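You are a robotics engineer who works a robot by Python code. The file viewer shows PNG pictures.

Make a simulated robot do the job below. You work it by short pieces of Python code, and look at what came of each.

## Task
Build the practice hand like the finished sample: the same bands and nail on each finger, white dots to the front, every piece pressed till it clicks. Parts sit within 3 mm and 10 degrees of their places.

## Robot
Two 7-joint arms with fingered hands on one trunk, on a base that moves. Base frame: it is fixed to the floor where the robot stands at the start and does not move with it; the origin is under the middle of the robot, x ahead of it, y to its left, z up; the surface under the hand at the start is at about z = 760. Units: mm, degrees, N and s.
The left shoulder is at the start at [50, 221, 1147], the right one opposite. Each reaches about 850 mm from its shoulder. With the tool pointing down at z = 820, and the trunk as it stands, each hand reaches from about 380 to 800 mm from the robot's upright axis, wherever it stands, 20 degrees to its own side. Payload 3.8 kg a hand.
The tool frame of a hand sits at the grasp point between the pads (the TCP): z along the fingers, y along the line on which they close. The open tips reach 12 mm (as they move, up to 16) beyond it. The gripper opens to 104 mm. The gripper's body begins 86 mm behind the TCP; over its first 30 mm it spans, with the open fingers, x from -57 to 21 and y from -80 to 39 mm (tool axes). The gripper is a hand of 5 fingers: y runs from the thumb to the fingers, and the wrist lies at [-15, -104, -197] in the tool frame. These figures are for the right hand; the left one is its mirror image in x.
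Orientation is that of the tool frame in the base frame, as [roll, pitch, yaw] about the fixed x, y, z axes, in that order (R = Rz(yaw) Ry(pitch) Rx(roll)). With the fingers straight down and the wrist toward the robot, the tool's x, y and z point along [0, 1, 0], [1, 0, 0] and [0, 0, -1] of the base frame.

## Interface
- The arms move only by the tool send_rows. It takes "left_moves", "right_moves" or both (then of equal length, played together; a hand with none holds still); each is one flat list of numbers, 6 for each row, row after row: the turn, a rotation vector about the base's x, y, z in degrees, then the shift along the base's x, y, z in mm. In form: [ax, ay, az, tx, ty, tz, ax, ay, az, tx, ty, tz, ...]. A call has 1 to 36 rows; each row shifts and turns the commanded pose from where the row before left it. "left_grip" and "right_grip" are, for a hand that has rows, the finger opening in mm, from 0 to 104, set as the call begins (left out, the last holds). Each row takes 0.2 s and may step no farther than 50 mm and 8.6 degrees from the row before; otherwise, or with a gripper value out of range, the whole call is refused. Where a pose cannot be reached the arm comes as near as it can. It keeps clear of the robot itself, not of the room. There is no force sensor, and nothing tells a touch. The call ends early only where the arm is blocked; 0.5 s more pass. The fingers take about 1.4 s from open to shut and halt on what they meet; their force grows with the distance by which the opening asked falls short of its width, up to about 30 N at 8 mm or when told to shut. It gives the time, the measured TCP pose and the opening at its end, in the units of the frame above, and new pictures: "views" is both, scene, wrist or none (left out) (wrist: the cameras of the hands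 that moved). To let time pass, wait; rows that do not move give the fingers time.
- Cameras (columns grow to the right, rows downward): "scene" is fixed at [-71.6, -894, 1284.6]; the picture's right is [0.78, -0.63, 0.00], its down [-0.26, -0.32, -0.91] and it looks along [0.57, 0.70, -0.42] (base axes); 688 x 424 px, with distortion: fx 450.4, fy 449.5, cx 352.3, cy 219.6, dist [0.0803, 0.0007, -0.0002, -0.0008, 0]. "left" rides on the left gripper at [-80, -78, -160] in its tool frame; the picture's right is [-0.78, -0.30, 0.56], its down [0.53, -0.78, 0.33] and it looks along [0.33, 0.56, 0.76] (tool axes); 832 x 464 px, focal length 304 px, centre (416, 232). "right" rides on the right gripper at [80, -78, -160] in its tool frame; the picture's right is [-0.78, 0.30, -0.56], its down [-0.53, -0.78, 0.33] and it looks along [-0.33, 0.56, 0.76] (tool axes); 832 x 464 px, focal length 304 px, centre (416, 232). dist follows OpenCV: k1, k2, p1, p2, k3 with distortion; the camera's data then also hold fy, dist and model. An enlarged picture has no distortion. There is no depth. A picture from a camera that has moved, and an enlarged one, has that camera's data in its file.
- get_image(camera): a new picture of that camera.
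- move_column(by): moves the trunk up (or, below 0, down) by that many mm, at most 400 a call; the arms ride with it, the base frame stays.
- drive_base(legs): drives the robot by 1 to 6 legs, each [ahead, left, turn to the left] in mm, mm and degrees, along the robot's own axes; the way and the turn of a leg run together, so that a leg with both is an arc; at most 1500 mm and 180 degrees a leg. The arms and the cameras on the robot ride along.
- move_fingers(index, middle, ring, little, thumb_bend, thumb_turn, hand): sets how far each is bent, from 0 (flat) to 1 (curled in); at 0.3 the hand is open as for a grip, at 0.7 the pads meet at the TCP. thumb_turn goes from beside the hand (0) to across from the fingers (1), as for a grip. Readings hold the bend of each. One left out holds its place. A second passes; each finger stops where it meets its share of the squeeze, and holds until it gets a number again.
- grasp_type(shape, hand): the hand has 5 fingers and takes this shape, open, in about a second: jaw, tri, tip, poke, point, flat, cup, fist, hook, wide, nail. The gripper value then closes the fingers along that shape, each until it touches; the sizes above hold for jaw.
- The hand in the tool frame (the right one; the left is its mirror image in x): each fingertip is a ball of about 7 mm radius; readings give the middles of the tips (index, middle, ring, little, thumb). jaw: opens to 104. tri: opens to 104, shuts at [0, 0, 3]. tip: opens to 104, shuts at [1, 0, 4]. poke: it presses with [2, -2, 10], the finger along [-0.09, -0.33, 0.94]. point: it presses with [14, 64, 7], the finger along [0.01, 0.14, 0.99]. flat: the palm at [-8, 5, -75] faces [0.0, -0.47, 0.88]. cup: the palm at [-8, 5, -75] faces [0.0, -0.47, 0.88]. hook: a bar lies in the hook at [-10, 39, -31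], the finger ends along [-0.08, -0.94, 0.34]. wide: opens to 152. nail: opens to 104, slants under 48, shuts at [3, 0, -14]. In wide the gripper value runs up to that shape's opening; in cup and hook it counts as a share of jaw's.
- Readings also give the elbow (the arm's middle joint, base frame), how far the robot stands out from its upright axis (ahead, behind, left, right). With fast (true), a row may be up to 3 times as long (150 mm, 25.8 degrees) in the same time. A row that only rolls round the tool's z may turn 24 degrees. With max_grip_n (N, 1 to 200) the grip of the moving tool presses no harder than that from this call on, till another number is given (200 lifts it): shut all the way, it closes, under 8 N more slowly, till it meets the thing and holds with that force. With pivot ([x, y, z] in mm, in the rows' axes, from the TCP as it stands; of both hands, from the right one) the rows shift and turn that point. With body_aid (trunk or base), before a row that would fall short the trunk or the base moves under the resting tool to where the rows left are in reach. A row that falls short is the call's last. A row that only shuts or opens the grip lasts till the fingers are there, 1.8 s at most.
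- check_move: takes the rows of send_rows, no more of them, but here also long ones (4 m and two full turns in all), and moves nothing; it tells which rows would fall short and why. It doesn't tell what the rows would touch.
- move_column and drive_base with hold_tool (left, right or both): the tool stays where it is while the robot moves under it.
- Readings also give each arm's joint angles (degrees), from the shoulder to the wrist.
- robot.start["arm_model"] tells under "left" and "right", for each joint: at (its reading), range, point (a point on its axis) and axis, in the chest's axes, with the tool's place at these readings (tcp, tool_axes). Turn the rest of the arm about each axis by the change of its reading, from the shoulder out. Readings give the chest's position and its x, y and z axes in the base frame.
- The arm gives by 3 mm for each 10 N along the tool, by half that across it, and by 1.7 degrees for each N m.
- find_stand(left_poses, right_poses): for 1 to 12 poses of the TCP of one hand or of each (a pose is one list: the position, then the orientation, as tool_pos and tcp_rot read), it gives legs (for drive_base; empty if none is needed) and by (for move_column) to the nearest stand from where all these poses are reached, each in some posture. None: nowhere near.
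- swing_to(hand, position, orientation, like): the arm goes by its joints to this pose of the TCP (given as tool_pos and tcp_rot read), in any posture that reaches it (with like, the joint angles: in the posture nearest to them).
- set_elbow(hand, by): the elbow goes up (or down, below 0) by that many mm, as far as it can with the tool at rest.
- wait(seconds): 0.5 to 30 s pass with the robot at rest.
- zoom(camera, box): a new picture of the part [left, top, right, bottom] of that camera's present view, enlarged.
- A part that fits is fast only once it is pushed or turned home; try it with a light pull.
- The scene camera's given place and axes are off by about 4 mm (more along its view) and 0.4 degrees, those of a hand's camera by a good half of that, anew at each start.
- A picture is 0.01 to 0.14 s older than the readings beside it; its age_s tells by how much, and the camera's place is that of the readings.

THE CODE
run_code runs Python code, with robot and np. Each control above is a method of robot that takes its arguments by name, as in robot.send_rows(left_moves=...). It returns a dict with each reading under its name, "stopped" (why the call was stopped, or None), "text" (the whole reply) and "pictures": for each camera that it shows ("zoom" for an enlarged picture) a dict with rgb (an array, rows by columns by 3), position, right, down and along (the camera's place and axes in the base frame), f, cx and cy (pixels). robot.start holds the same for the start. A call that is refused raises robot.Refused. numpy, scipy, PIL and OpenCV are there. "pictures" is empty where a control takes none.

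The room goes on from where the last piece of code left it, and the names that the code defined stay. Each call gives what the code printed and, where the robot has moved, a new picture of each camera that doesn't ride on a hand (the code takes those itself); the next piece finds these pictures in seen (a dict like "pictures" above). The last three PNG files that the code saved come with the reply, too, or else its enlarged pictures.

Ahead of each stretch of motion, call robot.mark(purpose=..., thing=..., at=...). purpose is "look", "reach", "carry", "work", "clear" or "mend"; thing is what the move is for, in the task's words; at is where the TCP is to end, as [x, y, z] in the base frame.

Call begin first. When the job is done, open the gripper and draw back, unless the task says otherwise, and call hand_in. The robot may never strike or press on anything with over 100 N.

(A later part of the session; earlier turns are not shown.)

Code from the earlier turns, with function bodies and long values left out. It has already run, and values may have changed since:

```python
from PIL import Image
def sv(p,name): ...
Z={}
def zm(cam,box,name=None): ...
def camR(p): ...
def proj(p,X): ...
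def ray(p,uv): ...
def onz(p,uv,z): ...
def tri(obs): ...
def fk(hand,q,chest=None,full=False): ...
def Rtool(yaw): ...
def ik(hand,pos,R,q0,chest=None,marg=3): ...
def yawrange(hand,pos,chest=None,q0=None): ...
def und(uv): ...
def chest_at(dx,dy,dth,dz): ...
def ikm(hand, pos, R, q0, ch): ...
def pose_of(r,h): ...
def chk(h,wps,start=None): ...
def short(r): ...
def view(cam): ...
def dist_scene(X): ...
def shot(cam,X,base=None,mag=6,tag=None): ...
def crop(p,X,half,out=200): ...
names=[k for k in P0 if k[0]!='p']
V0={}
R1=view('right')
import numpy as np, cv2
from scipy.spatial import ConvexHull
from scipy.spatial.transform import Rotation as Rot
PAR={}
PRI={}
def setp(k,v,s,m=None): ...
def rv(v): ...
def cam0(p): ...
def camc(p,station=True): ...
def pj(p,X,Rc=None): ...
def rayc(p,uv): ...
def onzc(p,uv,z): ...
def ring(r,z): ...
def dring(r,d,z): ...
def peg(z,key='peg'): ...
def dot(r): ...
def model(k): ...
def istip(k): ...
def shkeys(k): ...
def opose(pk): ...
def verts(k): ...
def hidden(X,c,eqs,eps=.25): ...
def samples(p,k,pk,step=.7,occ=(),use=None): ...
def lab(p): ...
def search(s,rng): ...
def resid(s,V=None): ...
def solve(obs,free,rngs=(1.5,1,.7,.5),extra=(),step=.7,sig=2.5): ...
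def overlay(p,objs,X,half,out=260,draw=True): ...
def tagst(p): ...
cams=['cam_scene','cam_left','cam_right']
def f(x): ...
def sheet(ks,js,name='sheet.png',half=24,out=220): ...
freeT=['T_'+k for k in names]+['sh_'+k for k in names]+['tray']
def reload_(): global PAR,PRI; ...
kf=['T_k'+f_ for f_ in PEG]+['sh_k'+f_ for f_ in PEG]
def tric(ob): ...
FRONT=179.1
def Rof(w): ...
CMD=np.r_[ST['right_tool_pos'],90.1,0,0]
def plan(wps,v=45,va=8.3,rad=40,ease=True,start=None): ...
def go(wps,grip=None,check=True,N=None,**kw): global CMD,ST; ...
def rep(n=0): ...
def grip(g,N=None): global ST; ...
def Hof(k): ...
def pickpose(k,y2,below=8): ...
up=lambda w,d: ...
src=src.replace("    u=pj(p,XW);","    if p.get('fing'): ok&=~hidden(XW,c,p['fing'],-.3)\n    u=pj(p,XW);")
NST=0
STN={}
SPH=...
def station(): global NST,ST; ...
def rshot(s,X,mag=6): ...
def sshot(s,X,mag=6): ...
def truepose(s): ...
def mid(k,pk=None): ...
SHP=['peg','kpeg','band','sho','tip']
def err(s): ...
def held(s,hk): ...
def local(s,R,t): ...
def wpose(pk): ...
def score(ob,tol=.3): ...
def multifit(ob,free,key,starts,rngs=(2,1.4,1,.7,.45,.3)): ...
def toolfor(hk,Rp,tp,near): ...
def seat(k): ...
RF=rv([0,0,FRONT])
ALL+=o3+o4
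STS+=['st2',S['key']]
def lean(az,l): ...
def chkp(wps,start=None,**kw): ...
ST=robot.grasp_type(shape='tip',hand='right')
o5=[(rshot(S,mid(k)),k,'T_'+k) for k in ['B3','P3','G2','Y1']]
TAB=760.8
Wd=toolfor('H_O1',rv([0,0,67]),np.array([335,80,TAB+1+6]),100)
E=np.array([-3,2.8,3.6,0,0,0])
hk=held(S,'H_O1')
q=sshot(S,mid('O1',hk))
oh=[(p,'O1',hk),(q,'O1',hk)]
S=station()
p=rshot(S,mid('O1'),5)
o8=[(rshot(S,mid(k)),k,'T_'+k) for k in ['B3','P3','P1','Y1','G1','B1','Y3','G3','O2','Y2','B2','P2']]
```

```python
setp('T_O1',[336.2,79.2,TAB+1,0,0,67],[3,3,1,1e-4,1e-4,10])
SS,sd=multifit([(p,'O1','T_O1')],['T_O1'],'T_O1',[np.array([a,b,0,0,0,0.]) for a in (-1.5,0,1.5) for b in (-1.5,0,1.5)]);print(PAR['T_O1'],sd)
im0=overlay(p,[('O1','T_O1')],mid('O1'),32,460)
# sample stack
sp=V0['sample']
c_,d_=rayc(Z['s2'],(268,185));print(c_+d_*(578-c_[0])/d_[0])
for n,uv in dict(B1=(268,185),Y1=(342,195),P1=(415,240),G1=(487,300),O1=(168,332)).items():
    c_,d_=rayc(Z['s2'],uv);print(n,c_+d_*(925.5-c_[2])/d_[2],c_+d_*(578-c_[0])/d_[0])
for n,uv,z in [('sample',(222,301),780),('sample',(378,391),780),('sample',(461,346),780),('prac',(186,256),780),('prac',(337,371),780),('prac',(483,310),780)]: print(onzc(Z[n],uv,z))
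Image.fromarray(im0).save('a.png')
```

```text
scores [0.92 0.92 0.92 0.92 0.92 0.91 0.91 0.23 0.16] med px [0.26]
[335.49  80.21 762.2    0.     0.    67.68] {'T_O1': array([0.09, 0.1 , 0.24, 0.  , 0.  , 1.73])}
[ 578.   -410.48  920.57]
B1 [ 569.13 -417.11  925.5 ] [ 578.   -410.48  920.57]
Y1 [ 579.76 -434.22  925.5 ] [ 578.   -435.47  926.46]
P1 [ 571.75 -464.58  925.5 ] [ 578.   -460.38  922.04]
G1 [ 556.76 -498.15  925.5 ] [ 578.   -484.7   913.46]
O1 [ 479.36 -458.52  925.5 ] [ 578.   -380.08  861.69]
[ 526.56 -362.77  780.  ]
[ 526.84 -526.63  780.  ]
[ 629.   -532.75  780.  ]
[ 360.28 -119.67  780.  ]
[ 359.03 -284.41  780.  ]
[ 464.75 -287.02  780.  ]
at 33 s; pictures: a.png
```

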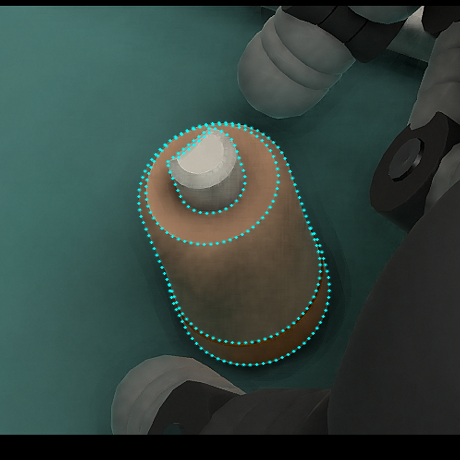

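```python
setp('samp',[167,-243,0,0.8,1.],[6,6,.2,2,1])
def sampf(k):
    def f():
        d=PAR['samp'];c=PAR['T_kY'][:3];Q=rv([0,0,d[3]])
        if k[0]=='n':
            f_=k[1];last='O2' if f_=='O' else f_+'3';X=seat(last)+[0,0,Hof(last)+d[4]*int(last[1])+PAR['ngap'][0]]
        else: X=seat(k)+[0,0,d[4]*int(k[1])]
        return Q@RF,c+d[:3]+Q@(X-c)
    return f
setp('ngap',[0],[1e-4]);setp('nail',[13,-12,14,10,3.5,9,-4.5,3,1],[1,2,2,1,.7,1,1,.7,.3])
for k in names+['n'+f_ for f_ in 'OBYPG']: OBJ['S_'+k]=(['samp','ngap'],sampf(k))
sp=[Z['s1'],Z['s2']]+V0['sample']
os_=[(p_,k,'S_'+k,dict(use=['band','dot','body'],occ=[(j,'S_'+j) for j in names if j!=k and j[0] in k[0]+dict(O='',B='Y',Y='P',P='G',G='')[k[0]]])) for p_ in sp[:2] for k in names]
SS,sd=multifit(os_,['samp'],'samp',[np.array([a,b,0,0,0.]) for a in (-2,2) for b in (-2,2)]);print(PAR['samp'],sd)
ob=[(k,'S_'+k,dict(use=['band','dot'])) for k in names]+[('n'+f_,'S_n'+f_) for f_ in 'OBYPG']
Image.fromarray(np.hstack([overlay(Z['s1'],ob,(578,-445,995),50,700),overlay(Z['s2'],ob,(578,-425,920),55,700)])).save('a.png')
```

```text
scores [0.74 0.74 0.74 0.18] med px [0.44 0.49 0.52 0.48 0.53 0.43 0.49 0.29 0.53 0.58 0.36 0.43 0.3  0.4  0.28 0.36 0.44 0.34 0.46 0.42 0.44 0.4  1.33]
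[ 165.6  -242.89    0.08    0.1     0.97] {'samp': array([0.29, 0.21, 0.17, 0.06, 0.03])}
at 33 s; pictures: a.png
```

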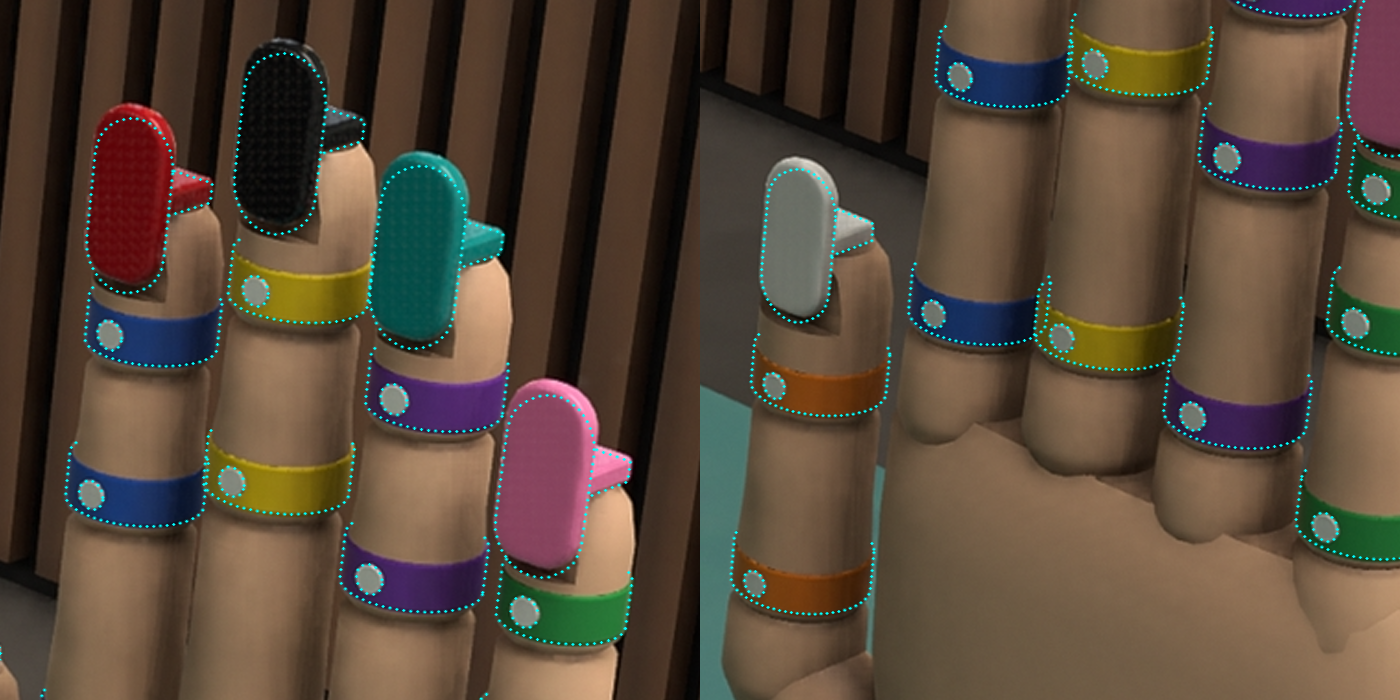

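```python
def shift(k,i,d): PAR[k][i]+=d;PRI[k][0][i]+=d
for k in names: shift('sh_'+k,1 if istip(k) else 2,1.);shift('T_'+k,2,-1.)
shift('band',0,1.);shift('band',1,1.);shift('tray',0,-1.);PAR['samp'][4]=0;PRI['samp'][0][:]=PAR['samp']
# keep the old tray pose of O1 for the stored pictures
setp('T_O1old',[559.8,212.6,PAR['tray'][0],0,0,-3.1],[3,3,3,1e-4,1e-4,10])
ALL=[(o[0],o[1],'T_O1old')+tuple(o[3:]) if o[2]=='T_O1' else o for o in ALL]+o5+o8
STS+=['st4',S['key']]
ex=[((lambda k=k:(PAR[k][2]-PAR['tray'][0])/.05),[k,'tray']) for k in ['T_'+k for k in names if k!='O1']+['T_O1old']]
freeT=[k if k!='T_O1' else 'T_O1old' for k in freeT]
src=src.replace("('band',np.vstack([ring(r0+db,h0),ring(r0+db,h1)]))]","('band',np.vstack([ring(r0+db,h0),ring(r0+db,h1)]))]")
SS,sd=solve(ALL,freeT+kf+cams+STS+SHP,rngs=(.6,.5,.4),extra=ex,step=1.0)
for k in cams+SHP+['tray']+kf[:5]: print(k,PAR[k],sd[k])
for k in names: print(k,PAR['T_'+k],PAR['sh_'+k],sd.get('T_'+k,[0]*6)[5])
SS,sd=solve(os_,['samp'],rngs=(.8,.5));print(PAR['samp'])
on=[(p_,'n'+f_,'S_n'+f_) for p_ in sp[:2] for f_ in 'OBPG']
setp('nail',[13,-11,16,10,3.5,9,-4.5,3,1],[1,2,2,1,.7,1,1,.7,.3])
SS,sd=solve(on,['nail'],rngs=(1.2,1,.8,.5),step=.5);print(PAR['nail'],sd)
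# rack nails
NAIL=['teal','yellow','white','red','blue','pink','black']
X0=tric([(Z['k1'],(182,103)),(Z['k3'],(345,378))]);X1=tric([(Z['k1'],(291,185)),(Z['k3'],(515,445))]);X6=onzc(Z['k2'],(450,266),X0[2]);print(X0,X1,X6)
setp('rack',[X0[0],X0[1],X0[2]-3,np.degrees(np.arctan2(*(X6-X0)[[1,0]])),np.linalg.norm(X6-X0)/6,0],[3,3,3,2,1,2])
def rackf(i):
    def f():
        d=PAR['rack'];a=np.radians(d[3]);return rv([0,0,d[3]-90+d[5]]),d[:3]+i*d[4]*np.array([np.cos(a),np.sin(a),0])
    return f
for i,n in enumerate(NAIL): OBJ['R_'+n]=(['rack'],rackf(i))
S3=STN['st3']
orn=[(p_,'n','R_'+n) for p_ in [Z['k1'],Z['k2'],Z['k3']] for n in NAIL[:6]]
src=src.replace("def istip(k): return k[1]=='3'","def istip(k): return k[1:2]=='3'");reload_()
SS,sd=multifit(orn,['rack'],'rack',[np.array([a,b,0,0,0,0.]) for a in (-1.5,0,1.5) for b in (-1.5,0,1.5)]);print(PAR['rack'],sd)
SS,sd=solve(on+orn,['nail','rack'],rngs=(.8,.5,.4),step=.5);print(PAR['nail'],PAR['rack'],sd)
ob=[('n','R_'+n) for n in NAIL]
Image.fromarray(np.hstack([overlay(Z['k1'],ob,opose('R_yellow')[1]+[0,-10,0],45,500),overlay(Z['k3'],ob,opose('R_teal')[1],20,500),overlay(Z['s1'],[('n'+f_,'S_n'+f_) for f_ in 'BYPG'],(578,-450,1012),40,500)])).save('a.png')
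```

```text
cam_scene [ 2.38  3.9   2.19  0.34 -0.39 -0.07] [1.21 0.9  1.6  0.04 0.06 0.05]
cam_left [-1.07  0.58  0.59  0.31  0.21  0.1 ] [0.82 0.67 0.79 0.06 0.06 0.07]
cam_right [-0.66 -0.56 -0.5   0.09 -0.18  0.13] [0.44 0.43 0.61 0.04 0.04 0.05]
peg [4.47 2.78 7.98 1.37 1.4 ] [0.01 0.02 0.05 0.04 0.06]
kpeg [4.47 2.82 8.16 1.17 1.59] [0.02 0.05 0.12 0.09 0.13]
band [2.52 9.65 0.42 2.23 0.27] [0.   0.05 0.02 0.05 0.04]
sho [1.41 1.85] [0.02 0.07]
tip [12.49  1.01  0.99  0.88  2.72] [0.11 0.   0.   0.   0.03]
tray [764.13] [0.5]
T_kO [ 411.69 -138.01  858.42    0.      0.    178.93] [0.37 0.38 0.53 0.   0.   1.93]
T_kB [ 411.19 -168.47  918.35    0.      0.    179.28] [0.38 0.4  0.53 0.   0.   1.33]
T_kY [ 410.76 -193.44  923.36    0.      0.    179.33] [0.4  0.43 0.54 0.   0.   1.4 ]
T_kP [ 410.33 -218.42  919.37    0.      0.    179.2 ] [0.41 0.45 0.55 0.   0.   1.34]
T_kG [ 409.88 -243.37  910.44    0.      0.    179.01] [0.43 0.48 0.55 0.   0.   1.45]
G1 [ 639.89  211.71  764.12    0.      0.   -116.75] [ 9.43  8.67 33.2 ] 0.8056289915809355
G3 [644.01 161.17 764.13   0.     0.    17.67] [ 8.24 23.67  4.92  6.2 ] 2.7421538179088465
Y3 [672.68 113.67 764.12   0.     0.   115.07] [ 9.26 26.7   5.91  6.17] 0.5684130184096625
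B2 [603.11 150.96 764.13   0.     0.   129.77] [ 9.63  8.88 25.2 ] 0.9358107837342341
Y2 [593.52 100.93 764.13   0.     0.    18.52] [ 9.84  9.08 29.21] 2.0771613382778615
B1 [635.39  56.57 764.13   0.     0.   123.87] [10.21  9.49 40.23] 0.8367627674228185
O2 [579.3   57.67 764.14   0.     0.   119.61] [10.48 29.24  7.09  6.2 ] 0.3847826534724661
P2 [531.19 138.   764.13   0.     0.   -35.53] [ 9.43  8.68 27.24] 1.7923063260964618
Y1 [511.66  99.41 764.1    0.     0.    43.15] [10.44  9.68 45.29] 0.5588727049674931
P1 [488.75 165.94 764.12   0.     0.   144.83] [10.06  9.28 42.25] 0.4275492586454742
O1 [335.49  80.21 761.2    0.     0.    67.68] [11.04 10.28 36.21] 0
G2 [469.88  57.76 764.13   0.     0.   154.12] [ 8.81  8.08 21.18] 0.9637829513321041
B3 [414.46 199.8  764.13   0.     0.   -88.39] [ 9.08 24.71  5.69  6.2 ] 0.5582397704549291
P3 [422.99 151.45 764.14   0.     0.   -19.3 ] [ 8.89 25.72  5.49  6.21] 0.7125035768814093
[ 165.42 -243.13    0.14    0.04   -0.11]
[ 13.08 -10.82  16.42  10.36   3.83   8.7   -4.91   3.41   0.85] {'nail': array([0.25, 0.13, 0.11, 0.24, 0.48, 0.32, 0.32, 0.17, 0.23])}
[ 337.07 -367.48  797.32] [ 336.77 -403.79  797.59] [ 335.63 -584.1   797.32]
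  scores [0.6  0.6  0.6  0.6  0.6  0.58 0.58 0.58 0.25] med px [0.41 0.46 0.45 0.79 0.49 0.69 0.48 0.55 0.92 0.36 1.35]
[ 337.92 -366.38  794.01  -91.     36.04   -0.45] {'rack': array([0.05, 0.06, 0.06, 0.04, 0.03, 0.36])}
[ 13.53 -10.8   16.45  10.08   3.38   9.44  -3.89   3.69   0.9 ] [ 337.67 -366.49  794.35  -90.99   36.01    0.45] {'nail': array([0.14, 0.09, 0.08, 0.08, 0.1 , 0.13, 0.08, 0.1 , 0.09]), 'rack': array([0.07, 0.06, 0.08, 0.03, 0.02, 0.38])}
at 33 s; pictures: a.png
```

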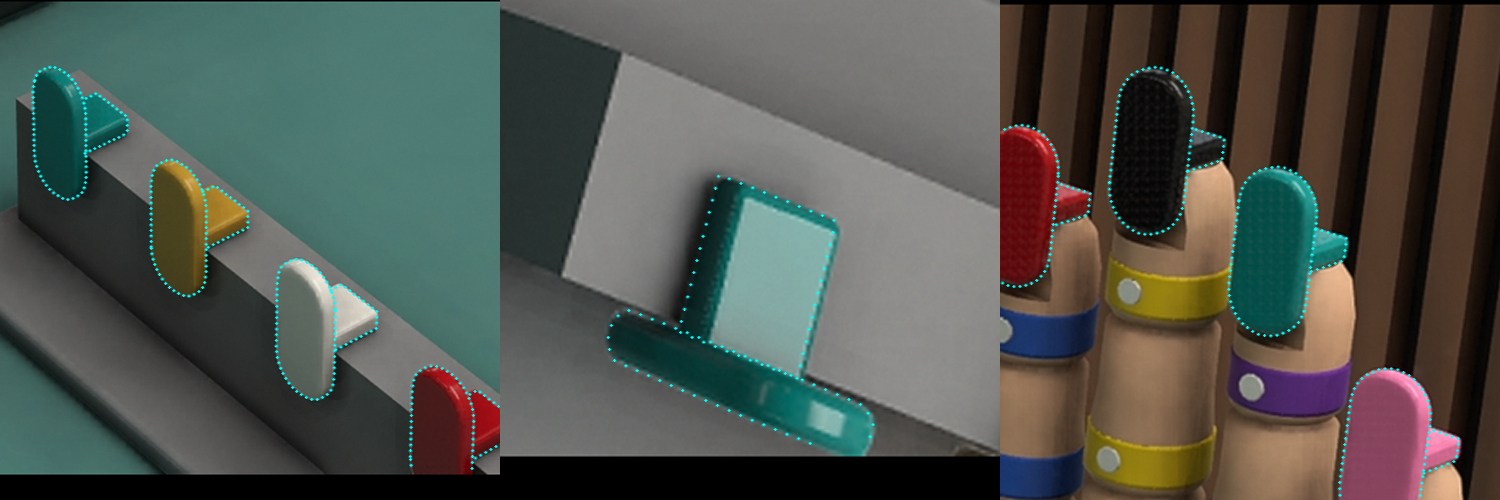

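```python
def pickpose(k,y2,below=9):
    T=PAR['T_'+k];y1=(T[5]+(y2-FRONT)+90)%360-90
    return np.r_[T[:3]+[0,0,Hof(k)-below+3.3]-Rtool(y1)@np.array([0,1.0,0]),y1,0,0]
def grid(a=1.5,n=6): return [np.r_[x,y,np.zeros(n-2)] for x,y in ((0,0),(a,a),(-a,a),(a,-a),(-a,-a))]
PLACED=[]
def locate(S,ks,pre='T_',show=None):
    ob=[]
    for k in ks:
        X=mid(k,pre+k) if k[0] not in 'kn' else opose(pre+k)[1]+[0,0,4]
        p=rshot(S,X)
        if p is not None: ob.append((p,k,pre+k))
    SS,sd=multifit(ob,[S['key']],S['key'],grid());print('  station',PAR[S['key']],'err',err(S));return ob
W=pickpose('O1',269.1);print(W)
E=np.array([-2.4,3,3.8,0,0,0])
robot.mark(purpose='mend',thing='long orange thumb piece',at=list(map(float,W[:3])))
go([up(CMD,30)+[0,-10,0,0,0,0],up(W,45)-E],va=7,rad=25)
ST=robot.grasp_type(shape='tri',hand='right')
go([up(W,13)-E],grip=36,v=8)
S=station();ob=locate(S,['O1','B3','P3']);print(ST['right_fingertips'])
Image.fromarray(overlay(ob[0][0],[ob[0][1:]],mid('O1'),36,400)).save('a.png')
```

```text
[335.11  79.28 791.71 157.68   0.     0.  ]
t=36.2 n=13 cmd[337.51  76.28 832.91 157.68   0.     0.  ] read-cmd[-3.31  3.12  3.59][ 0.04  0.09 -0.28] open 40.1 q[  75   55 -112  120   53  -29   11] 
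t=39.0 n=6 cmd[337.51  76.28 800.91 157.68   0.     0.  ] read-cmd[-1.41  4.12  3.69][ 0.04  0.09 -0.38] open 36.6 q[  70   53 -111  115   50  -26   12] 
  scores [0.84 0.84 0.84 0.84 0.84] med px [0.36 0.17 0.3 ]
  station [-0.7  -0.31  0.18 -0.09  0.08  0.1 ] err [-2.12  3.8   3.87 -0.29 -0.05  0.17]
[[9.1, 25.3, 4.1], [-8.8, 24.3, 3.7], [-25.1, -7.5, -55.5], [-37.3, -7.8, -61.5], [0.0, -25.1, 3.3]]
at 39 s; pictures: scene, a.png
```

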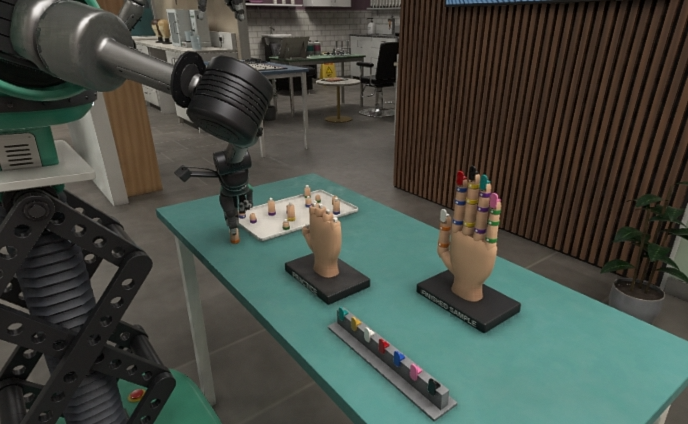

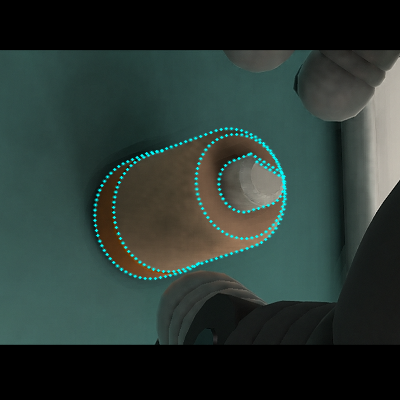

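```python
E=err(S);E[4:]=0
go([W-E],v=10)
grip(13,N=12)
S=station();k='O1'
def inhand(S,k,init=None,scene=True,starts=None,free=()):
    if init is not None: setp('H_'+k,init,[3,3,1.5,6,6,6])
    hk=held(S,'H_'+k);X=mid(k,hk);oh=[(rshot(S,X,5.5),k,hk)]
    if scene: oh.append((sshot(S,X),k,hk))
    h=np.radians(1)*(Hof(k)-9)
    st=starts or [np.array([0,0,0,a,b,0.]) for a,b in ((0,0),(4,0),(-4,0),(0,4),(0,-4))]+[np.array([-b*h,a*h,0,a,b,0.]) for a,b in ((5,0),(-5,0),(0,5),(0,-5))]+grid()[1:]
    SS,sd=multifit(oh,['H_'+k]+list(free),'H_'+k,st);print('  H',PAR['H_'+k],'sd',sd['H_'+k],'world',wpose(hk));return hk,oh
ob=locate(S,['B3','P3'])
hk,oh=inhand(S,k,local(S,*opose('T_O1')))
im=[overlay(oh[0][0],[oh[0][1:]],mid(k,hk),30,380)]
go([up(CMD,8)],v=8);S=station();hk,oh=inhand(S,k,scene=False);print(ST['right_fingertips'])
ST=robot.wait(seconds=3);rep();S=station();hk,oh=inhand(S,k,scene=False);print(ST['right_fingertips'])
im.append(overlay(oh[0][0],[oh[0][1:]],mid(k,hk),30,380));Image.fromarray(np.hstack(im)).save('a.png')
```

```text
t=40.6 n=3 cmd[337.23  75.48 787.84 157.97   0.     0.  ] read-cmd[-1.93  3.42  4.36][-0.05  0.13 -0.17] open 36.5 q[  69   52 -112  113   50  -24   11] 
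t=42.1 n=1 cmd[337.23  75.48 787.84 157.97   0.     0.  ] read-cmd[-1.83  3.52  4.36][-0.05  0.13 -0.17] open 18.2 q[  69   52 -112  113   50  -24   11] 
  tips [9.7, 15.4, 3.0] [-8.9, 14.8, 2.7] [0.9, -12.9, 1.3]
  scores [0.67 0.67 0.67 0.37 0.15] med px [0.18 1.01]
  station [-0.65  0.06 -0.79 -0.02  0.01  0.01] err [-2.48  3.58  3.58 -0.16 -0.07  0.14]
  scores [0.8  0.8  0.8  0.8  0.8  0.8  0.8  0.8  0.8  0.8  0.8  0.54 0.37] med px [0.31 0.33]
  H [ -0.19  -1.01 -30.43   1.26   0.76 -91.7 ] sd [0.07 0.09 0.14 0.14 0.13 1.97] world [335.24  79.89 760.98  -1.53  -0.08  66.12]
t=43.2 n=3 cmd[337.23  75.48 795.84 157.97   0.     0.  ] read-cmd[-1.73  2.82  3.86][-0.05  0.13 -0.17] open 16.7 q[  70   52 -112  114   51  -25   10] 
  scores [0.82 0.82 0.82 0.82 0.82 0.82 0.82 0.82 0.82 0.82 0.75 0.33 0.33] med px [0.24]
  H [  0.35  -1.62 -30.6    2.61   0.02 -91.89] sd [0.14 0.17 0.42 0.17 0.2  1.96] world [335.72  79.91 769.1   -2.48   1.09  65.91]
[[9.0, 15.2, 3.4], [-9.4, 15.6, 4.3], [-25.3, -5.2, -64.4], [-37.5, -5.5, -69.6], [0.9, -12.9, 1.3]]
t=46.2 n=0 cmd[337.23  75.48 795.84 157.97   0.     0.  ] read-cmd[-1.83  2.72  3.66][-0.05  0.13 -0.17] open 16.2 q[  70   52 -112  114   51  -25   10] 
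  scores [0.84 0.84 0.84 0.84 0.84 0.84 0.84 0.84 0.84 0.84 0.84 0.43 0.39] med px [0.24]
  H [  0.38  -1.57 -30.61   1.91   0.4  -94.31] sd [0.14 0.17 0.4  0.16 0.19 1.89] world [335.58  79.77 768.89  -1.97   0.48  63.49]
[[9.0, 15.2, 3.4], [-9.4, 13.9, 2.8], [-25.3, -5.2, -64.4], [-37.5, -5.5, -69.6], [2.6, -14.4, 2.2]]
at 46 s; pictures: scene, a.png
```

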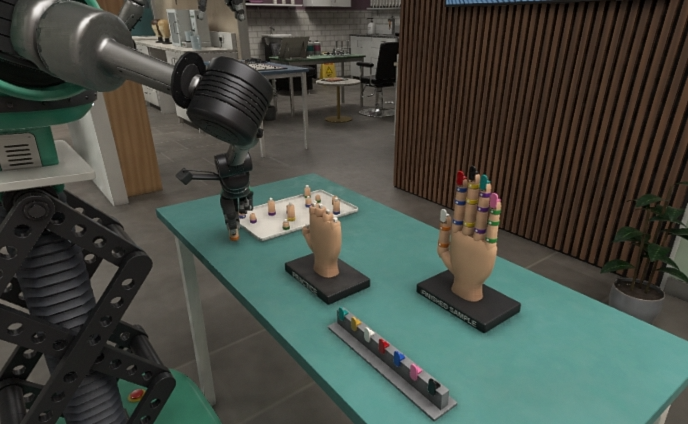

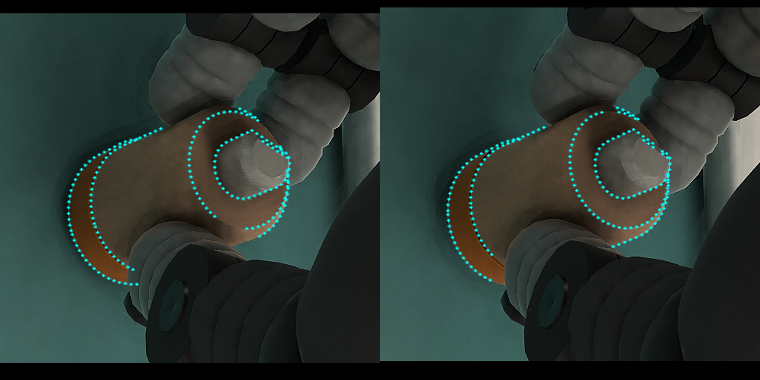

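```python
pa=oh[0][0]
ST=robot.wait(seconds=3);rep();S=station();hk,oh=inhand(S,k,scene=False);print(ST['right_fingertips'],ST['right_bend'])
pb=oh[0][0]
def same(p,q):
    M=np.array([[q['f']/p['f'],0,q['cx']-p['cx']*q['f']/p['f']],[0,q['f']/p['f'],q['cy']-p['cy']*q['f']/p['f']]]);return cv2.warpAffine(p['rgb'],M,(832,464))
d=np.abs(same(pa,pb).astype(int)-pb['rgb']).sum(2).clip(0,60)*4
Image.fromarray(d.astype(np.uint8)).save('a.png')
```

```text
t=49.2 n=0 cmd[337.23  75.48 795.84 157.97   0.     0.  ] read-cmd[-1.83  2.72  3.76][-0.05  0.13 -0.17] open 15.4 q[  70   52 -112  114   51  -25   10] 
  scores [0.83 0.83 0.83 0.83 0.83 0.83 0.83 0.83 0.83 0.83 0.83 0.83 0.43] med px [0.24]
  H [ -0.09  -1.95 -30.79   0.73   0.11 -90.03] sd [0.14 0.16 0.38 0.16 0.18 1.88] world [336.15  79.94 768.8   -0.78   0.31  67.77]
[[9.0, 15.2, 3.4], [-7.7, 15.0, 2.7], [-25.3, -5.2, -64.4], [-37.5, -5.5, -69.6], [0.1, -14.7, 3.3]] [0.64, 0.65, 1.0, 1.0, 0.65, 1.0]
at 49 s; pictures: scene, a.png
```

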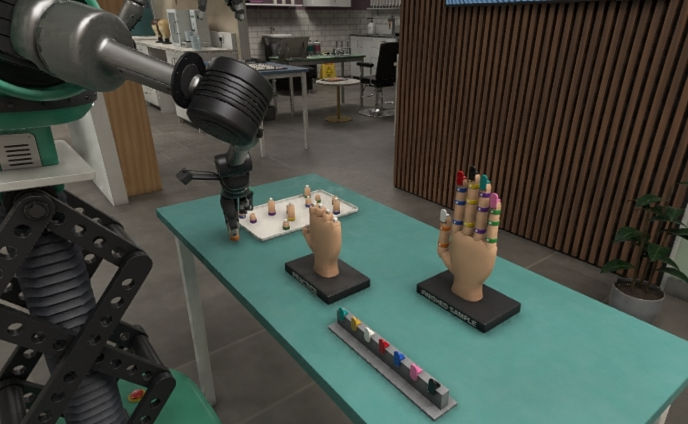

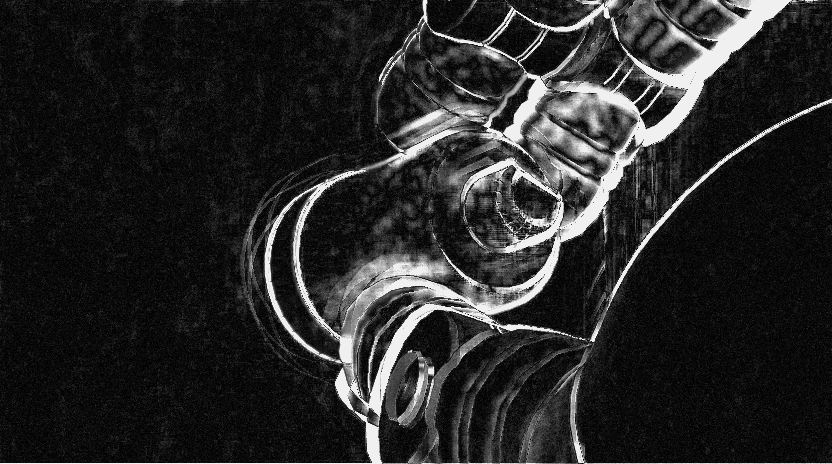

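```python
Wt=toolfor('H_O1',RF,seat('O1')+[0,0,8+7],269);print(Wt)
robot.mark(purpose='carry',thing='long orange thumb piece',at=list(map(float,up(Wt,-15)[:3])))
E=np.array([-2.2,2.5,4,0,0,0])
go([up(CMD,60)+[10,-15,0,5,0,0],up(Wt,30)-E+[0,25,0,0,0,0],up(Wt,18)-E,Wt-E],rad=45,va=8)
S=station();print(ST['right_fingertips'])
def kocc(f_): return dict(occ=[('k'+g,'T_k'+g) for g in 'BYPG' if g!=f_])
ob=[(rshot(S,PAR['T_k'+f_][:3]+[0,0,4]),'k'+f_,'T_k'+f_,kocc(f_)) for f_ in 'OBY']
SS,sd=multifit(ob,[S['key']],S['key'],grid());print(PAR[S['key']],err(S))
hk,oh=inhand(S,'O1')
Image.fromarray(np.hstack([overlay(o[0],[o[1:],('kO','T_kO'),('kB','T_kB')],seat('O1')+[0,0,28],42,600) for o in oh])).save('a.png')
```

```text
[ 414.03 -138.08  904.18  269.13   -0.1     0.74]
t=53.1 n=17 cmd[ 416.23 -140.58  900.18  269.13   -0.1     0.74] read-cmd[-2.73  3.08  4.12][ 0.21  0.16 -0.23] open 15.4 q[  88   46 -108   77  111 -100 -149] 
[[9.0, 15.2, 3.4], [-9.0, 13.6, 3.6], [-25.3, -5.2, -64.4], [-37.5, -5.5, -69.6], [0.7, -13.7, 1.0]]
  scores [0.61 0.61 0.61 0.3  0.3 ] med px [0.63 0.26 0.21]
[-0.18 -1.19 -1.05  0.02  0.03  0.03] [-2.91  1.89  3.06 -0.2   0.23  0.19]
  scores [0.7  0.7  0.7  0.7  0.7  0.7  0.7  0.7  0.55 0.44 0.39 0.34 0.22] med px [0.34 0.47]
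  H [  0.11  -2.   -29.69   1.67   0.23 -93.05] sd [0.08 0.08 0.08 0.13 0.14 1.42] world [ 410.84 -138.69  873.59    0.34   -0.75  175.88]
at 53 s; pictures: scene, a.png
```

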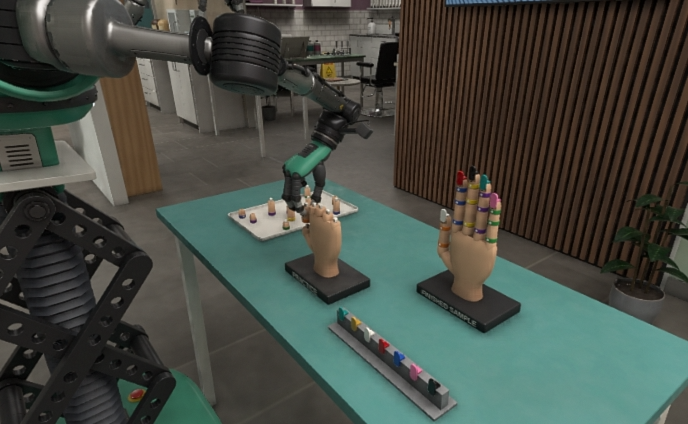

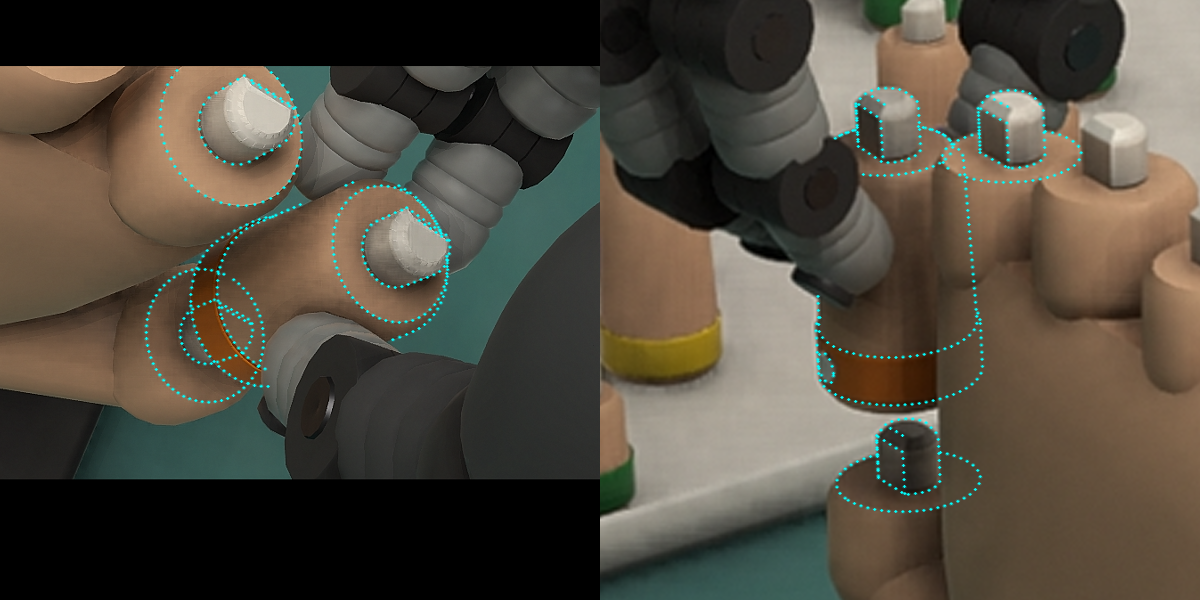

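```python
def placedobs(): return [('k'+f_,'T_k'+f_) for f_ in 'OBYPG' if f_+'1' not in PLACED]+[(j,'P_'+j) for j in PLACED if j[0]!='n']
def topobj(f_):
    js=[j for j in PLACED if j[0]==f_]
    return (js[-1],'P_'+js[-1]) if js else ('k'+f_,'T_k'+f_)
def topX(o): return opose(o[1])[1]+[0,0,4 if o[0][0]=='k' else Hof(o[0])-2]
def target(k):
    if k[0]=='n':
        o=topobj(k[1]);R,t=opose(o[1]);return t+R@[0,0,Hof(o[0])]
    o=topobj(k[0]);R,t=opose(o[1]);return t if o[0][0]=='k' else t+R@[0,0,Hof(o[0])]
def midk(k,hk): return opose(hk)[1]+[0,0,4] if k[0]=='n' else mid(k,hk)
def align(k,multi=True,img='a.png',out=420):
    global S
    S=station();f_=k[1] if k[0]=='n' else k[0];hk=held(S,'H_'+k)
    setp('H_'+k,PAR['H_'+k],[2,2,1.5,4,4,5]);allo=[topobj(g) for g in 'OBYPG']
    i='OBYPG'.index(f_);near=sorted(range(5),key=lambda j:abs(j-i)+(2.5 if j==0 and i else 0))[:4]
    ob=[]
    for j in near:
        o=allo[j];p=rshot(S,topX(o))
        if p is not None: ob.append((p,*o,dict(occ=[a for a in allo if a!=o]+[(k,hk)])))
    X=midk(k,hk);oh=[(rshot(S,X,5.5),k,hk,dict(occ=allo)),(sshot(S,X),k,hk,dict(occ=allo))]
    multifit(ob,[S['key']],S['key'],grid() if multi else grid()[:1])
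    h=np.radians(1)*(10 if k[0]=='n' else Hof(k)-9)
    st=grid(1.2)+[np.array([-b*h,a*h,0,a,b,0.]) for a,b in ((4,0),(-4,0),(0,4),(0,-4))]+[np.array([0,0,z,0,0,0.]) for z in (-1.5,2,4)]
    multifit(oh,['H_'+k],'H_'+k,st)
    SS,sd=solve(ob+oh,[S['key'],'H_'+k],rngs=(.7,.5,.35,.3),step=.5)
    w=wpose(hk);d=w[:3]-target(k)
    print(f"  {k} off {d} tilt {w[3:5]} yaw {w[5]-FRONT:.1f}±{sd['H_'+k][5]:.1f} H {PAR['H_'+k]} err {err(S)} st {PAR[S['key']][:3]} sc {score(oh[:1]):.2f} {score(oh[1:]):.2f}")
    if img: Image.fromarray(np.hstack([overlay(o[0],[o[1:],(*topobj(f_),dict(occ=[(k,hk)]))],(X+target(k))/2+[0,0,5],34 if k[0]!='n' else 24,out) for o in oh])).save(img)
    S['obs']=ob+oh;return d
def aim(k,dz): return toolfor('H_'+k,RF,target(k)+[0,0,dz],CMD[3])-err(S)
align('O1',img=None)
go([aim('O1',9)],v=6)
align('O1')
```

```text
scores [0.75 0.75 0.75 0.36 0.36] med px [0.29 0.26 0.25 0.25]
  scores [0.74 0.74 0.74 0.74 0.74 0.74 0.74 0.74 0.74 0.74 0.74 0.27] med px [0.38 0.35]
  O1 off [-0.85 -0.68 15.18] tilt [ 0.32 -0.75] yaw -3.5±1.3 H [  0.11  -2.01 -29.73   1.67   0.21 -93.4 ] err [-2.91  1.89  3.11 -0.17  0.24  0.18] st [-0.17 -1.19 -1.01] sc 0.83 0.64
t=53.9 n=3 cmd[ 417.46 -139.56  893.97  272.67   -0.52    1.47] read-cmd[-3.46  2.66  4.33][-0.04 -0.1  -0.27] open 15.4 q[  87   44 -108   76  109 -101 -152] 
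  scores [0.79 0.79 0.79 0.79 0.58] med px [0.23 0.27 0.24 0.21]
  scores [0.75 0.75 0.75 0.75 0.75 0.75 0.75 0.75 0.75 0.75 0.75 0.75] med px [0.34 0.38]
  O1 off [-0.45  0.31  9.01] tilt [-0.14 -0.23] yaw 0.0±1.4 H [  0.3   -2.59 -29.76   1.64   0.3  -93.28] err [-2.91  2.53  3.14 -0.25  0.   -0.07] st [ 0.54 -0.13 -1.19] sc 0.86 0.61
at 54 s; pictures: scene, a.png
```

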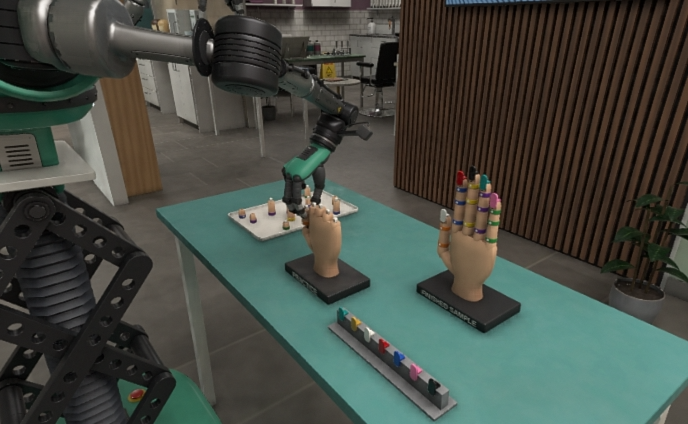

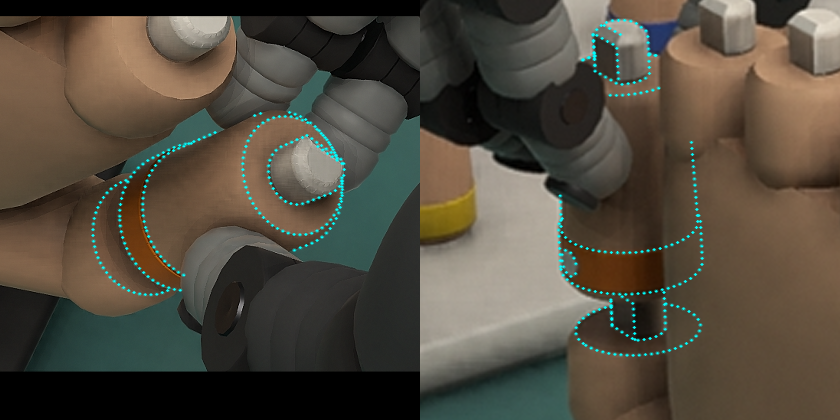

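```python
robot.mark(purpose='work',thing='long orange thumb piece',at=list(map(float,(aim('O1',0)+err(S))[:3])))
go([aim('O1',-0.5)],v=3.5)
print(ST['right_fingertips'])
align('O1')
```

```text
t=55.4 n=5 cmd[ 418.03 -139.94  884.45  272.63   -0.38    1.7 ] read-cmd[-2.73  3.74  8.25][ 0.   -0.12 -0.43] open 16.0 q[  87   43 -110   74  110 -100 -153] 
[[9.0, 15.2, 3.4], [-8.9, 14.4, 3.2], [-25.3, -5.2, -64.4], [-37.5, -5.5, -69.6], [-0.6, -14.6, 1.6]]
  scores [0.81 0.81 0.81 0.81 0.24] med px [0.47 0.26 0.3  0.22]
  scores [0.73 0.73 0.73 0.73 0.73 0.73 0.73 0.73 0.73 0.53 0.21 0.15] med px [0.34 0.4 ]
  O1 off [-0.05  0.02  4.82] tilt [-1.27  0.78] yaw -0.0±1.4 H [  2.77  -3.49 -29.69   0.8   -0.96 -93.15] err [-2.17  5.04  8.35 -0.4   0.01 -0.08] st [0.56 1.3  0.1 ] sc 0.87 0.58
at 55 s; pictures: scene, a.png
```

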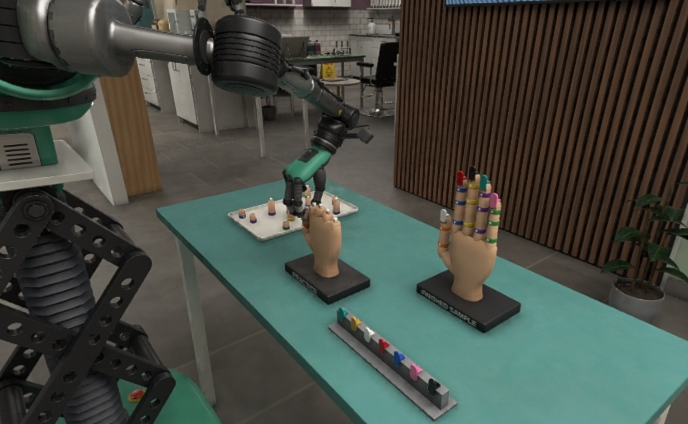

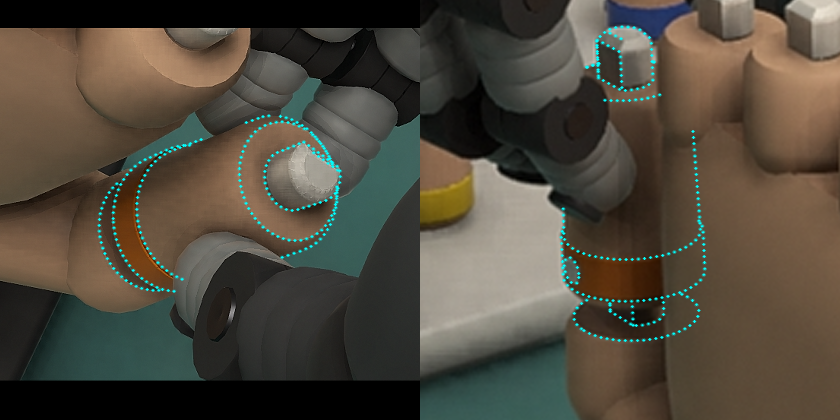

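```python
ks=list(STN)[-2:];pa=STN[ks[0]]['obs'][-2];pb=STN[ks[1]]['obs'][-2]
print(ks,ST['text'])
Image.fromarray(np.vstack([same(pa[0],pb[0]),pb[0]['rgb']])).save('a.png')
sv(sshot(S,(412,-140,900),4),'b.png');sv(S['base'],'r.png')
```

```text
['st16', 'st17'] clock: 55.4
left_tool_pos: [522.8, 422.5, 1268.8]
left_tcp_rot: [179.9, 0.2, 90.1]
left_opening: 103.4
left_shape: jaw
left_bend: [0.3, 0.3, 0.3, 0.3, 0.3, 0.97]
left_fingertips: [[-6.5, 58.3, 3.8], [11.4, 59.6, 4.8], [27.5, 60.2, -0.2], [42.5, 57.8, -18.7], [0.0, -59.5, 2.3]]
left_joint angles: [72.9, 37.5, -21.5, 97.6, 47.8, -114.1, 23.9]
left_elbow: [256.6, 538.4, 1195.6]
right_tool_pos: [415.3, -136.2, 892.7]
right_tcp_rot: [178.4, -0.3, -87.8]
right_opening: 16.0
right_shape: tri
right_bend: [0.64, 0.65, 1.0, 1.0, 0.64, 1.0]
right_fingertips: [[9.0, 15.2, 3.4], [-8.9, 14.4, 3.2], [-25.3, -5.2, -64.4], [-37.5, -5.5, -69.6], [-0.6, -14.6, 1.6]]
right_joint angles: [86.6, 43.1, -109.6, 74.3, 110.1, -100.3, -152.8]
right_elbow: [253.1, -246.9, 1216.8]
right joints allow a turn about the tool's z of: [140.0, -30.0]
trunk travel left (down, up): [-325.0, 131.0]
robot x, y, heading: [-0.4, 149.1, -0.0]
stands out: [599.0, 316.0, 468.0, 473.0]
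chest position: [-17.3, 151.9, 1254.9]
chest axes: [[0.999, 0.0016, -0.0454], [-0.0016, 1.0, -0.0005], [0.0454, 0.0006, 0.999]]
at 55 s; pictures: a.png, b.png, r.png
```

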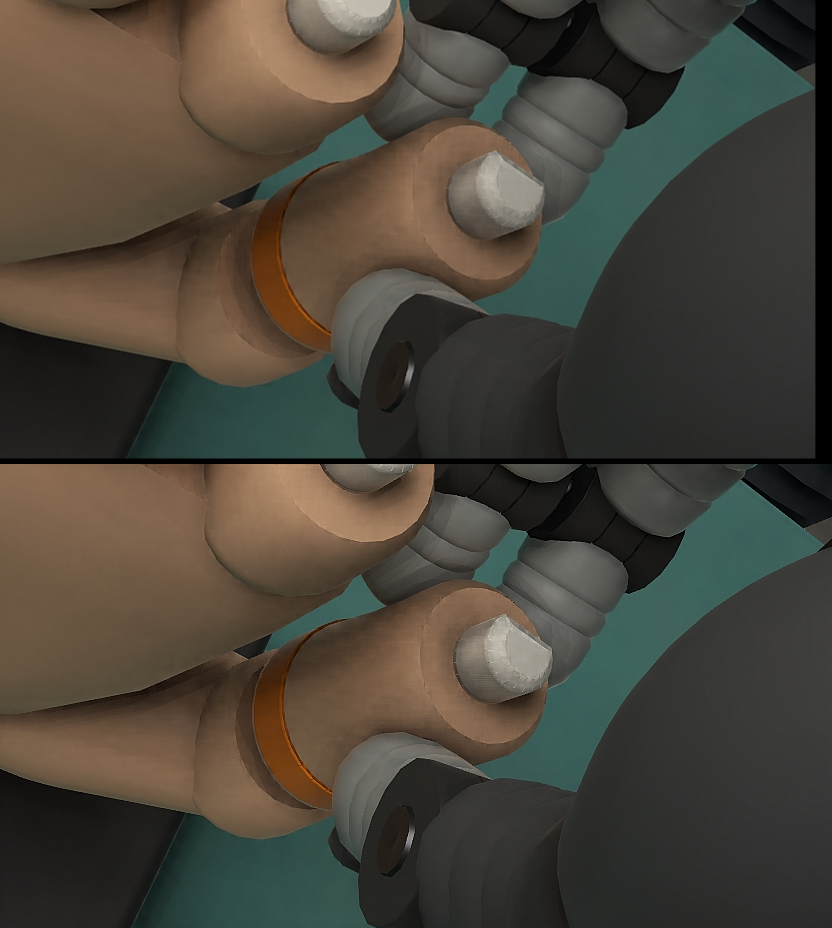

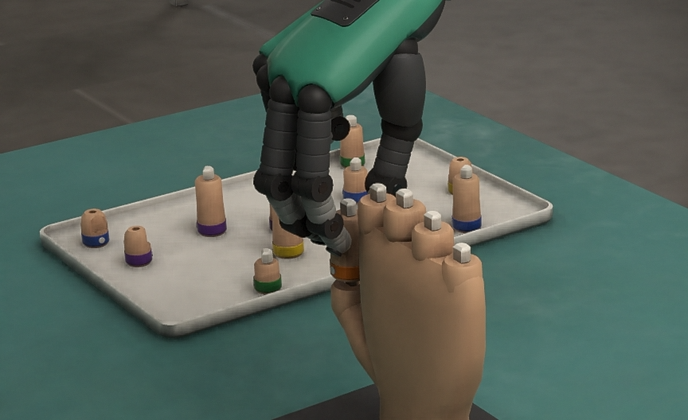

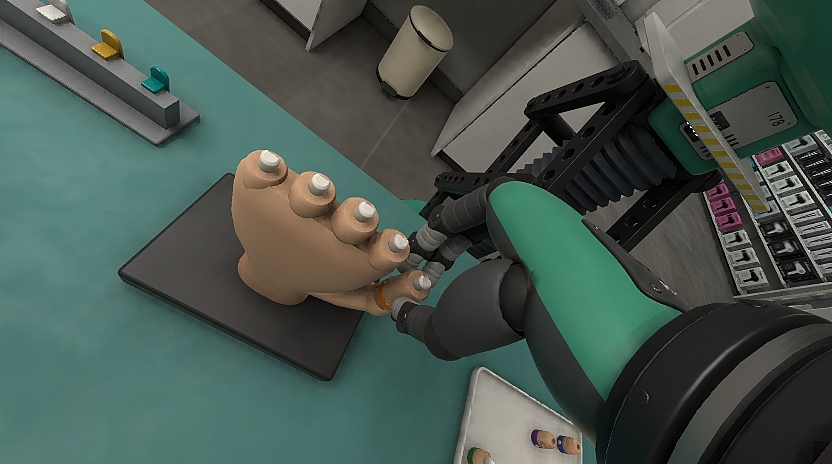

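```python
for k_,s in STN.items():
    b=s['base'];print(k_,s['R'].T@(b['position']-s['p']),np.degrees(Rot.from_matrix((camR(b)@s['R'])@(camR(R1)@Rtool(90.1)).T).as_rotvec()),[ (o[0]['position']-b['position']).round(1).tolist() for o in s.get('obs',[]) if o[0]['cam']=='right'])
print(view('right')['position']-S['base']['position'],robot.get_image(camera='right')['text'])
```

```text
st1 [  80.79  -78.02 -159.69] [-0.25 -0.11  0.04] []
st2 [  80.52  -79.01 -160.88] [-0.22 -0.01 -0.05] []
st3 [  81.28  -77.69 -160.52] [-0.16 -0.15  0.06] []
st4 [  81.71  -78.23 -160.47] [-0.16 -0.13 -0.05] []
st5 [  80.65  -78.42 -160.37] [-0.28  0.04 -0.08] []
st6 [  80.14  -79.35 -158.2 ] [-0.23 -0.    0.03] []
st7 [  79.99  -79.07 -159.52] [-0.16  0.09 -0.17] []
st8 [  80.15  -78.59 -160.01] [-0.18  0.07 -0.1 ] []
st9 [  80.77  -78.11 -160.46] [-0.25  0.08  0.18] []
st10 [  79.56  -79.4  -159.32] [-0.37  0.03  0.1 ] []
st11 [  79.91  -78.03 -159.92] [-0.27  0.04  0.06] []
st12 [  79.91  -78.03 -160.02] [-0.27  0.05  0.05] []
st13 [  79.91  -78.03 -159.92] [-0.27  0.05  0.05] []
st14 [  80.51  -76.83 -161.77] [ 0.04  0.07 -0.12] []
st15 [  80.51  -76.83 -161.77] [ 0.04  0.07 -0.12] [[0.0, 0.0, 0.0], [0.0, 0.0, 0.0], [0.0, 0.0, 0.0], [0.0, 0.0, 0.0], [0.0, 0.0, 0.0]]
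st16 [  80.54  -76.53 -161.72] [-0.06  0.12  0.  ] [[0.0, 0.0, 0.0], [0.0, 0.0, 0.0], [0.0, 0.0, 0.0], [0.0, 0.0, 0.0], [0.0, 0.0, 0.0]]
st17 [  82.4   -76.48 -160.47] [-0.17  0.07  0.07] [[0.0, 0.0, 0.0], [0.0, 0.0, 0.0], [0.0, 0.0, 0.0], [0.0, 0.0, 0.0], [0.0, 0.0, 0.0]]
[0. 0. 0.] taken
at 55 s; pictures: none, as the robot has not moved
```

```python
MR=Rot.from_matrix([camR(s['base'])@s['R'] for s in STN.values()]).mean().as_matrix();MP=np.array([80,-78,-160.])
def station():
    global NST
    b=view('right');NST+=1;k=f'st{NST}'
    R=camR(b).T@MR;p=b['position']-R@MP;pr,Rr=pose_of(ST,'right')
    setp(k,np.r_[(pr-p)/2,np.degrees(Rot.from_matrix(Rr@R.T).as_rotvec())/2],[.6,.6,.6,.08,.08,.08])
    tips=np.array(ST['right_fingertips']);F=[]
    for i,d in ((0,(0,.62,-.78)),(1,(0,.62,-.78)),(4,(0,-.45,-.89))):
        a=tips[i];e=a+np.array(d)*20
        F.append(ConvexHull(np.vstack([a+7.6*SPH,e+9.5*SPH])@R.T+p).equations)
    s=dict(key=k,p=p,R=R,base=b,fing=F,cmd=CMD.copy(),tips=tips);STN[k]=s;return s
align('O1',img=None)
go([up(CMD,-3)],v=2);print(ST['right_fingertips'])
align('O1')
```

```text
scores [0.82 0.82 0.82 0.82 0.82] med px [0.3  0.24 0.29 0.23]
  scores [0.73 0.38 0.35 0.35 0.34 0.33 0.32 0.29 0.26 0.25 0.24 0.2 ] med px [0.34 0.39]
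  O1 off [-0.06  0.    4.82] tilt [-1.3  0.8] yaw 0.1±1.4 H [  0.35  -2.11 -30.07   0.73  -0.99 -93.04] err [-3.48  2.54  8.79 -0.36  0.03 -0.13] st [0.56 1.3  0.1 ] sc 0.87 0.57
t=56.7 n=4 cmd[ 418.03 -139.94  881.45  272.63   -0.38    1.7 ] read-cmd[-1.83  2.44  9.55][ 0.1  -0.11 -0.33] open 18.0 q[  86   43 -110   74  110 -100 -153] 
[[8.8, 14.6, 3.3], [-8.9, 14.4, 3.2], [-25.3, -5.2, -64.4], [-37.5, -5.5, -69.6], [1.1, -13.2, 2.1]]
  scores [0.81 0.81 0.81 0.81 0.81] med px [0.17 0.22 0.27 0.19]
  scores [0.75 0.75 0.75 0.75 0.75 0.75 0.75 0.75 0.75 0.75 0.75 0.75] med px [0.33 0.32]
  O1 off [-0.05  0.04  4.  ] tilt [-0.59  1.14] yaw -0.1±1.3 H [  0.19  -2.33 -29.13   0.39  -0.33 -93.22] err [-3.27  2.39 10.03 -0.37  0.09 -0.15] st [-0.7  -0.56  0.02] sc 0.86 0.61
at 57 s; pictures: scene, a.png
```

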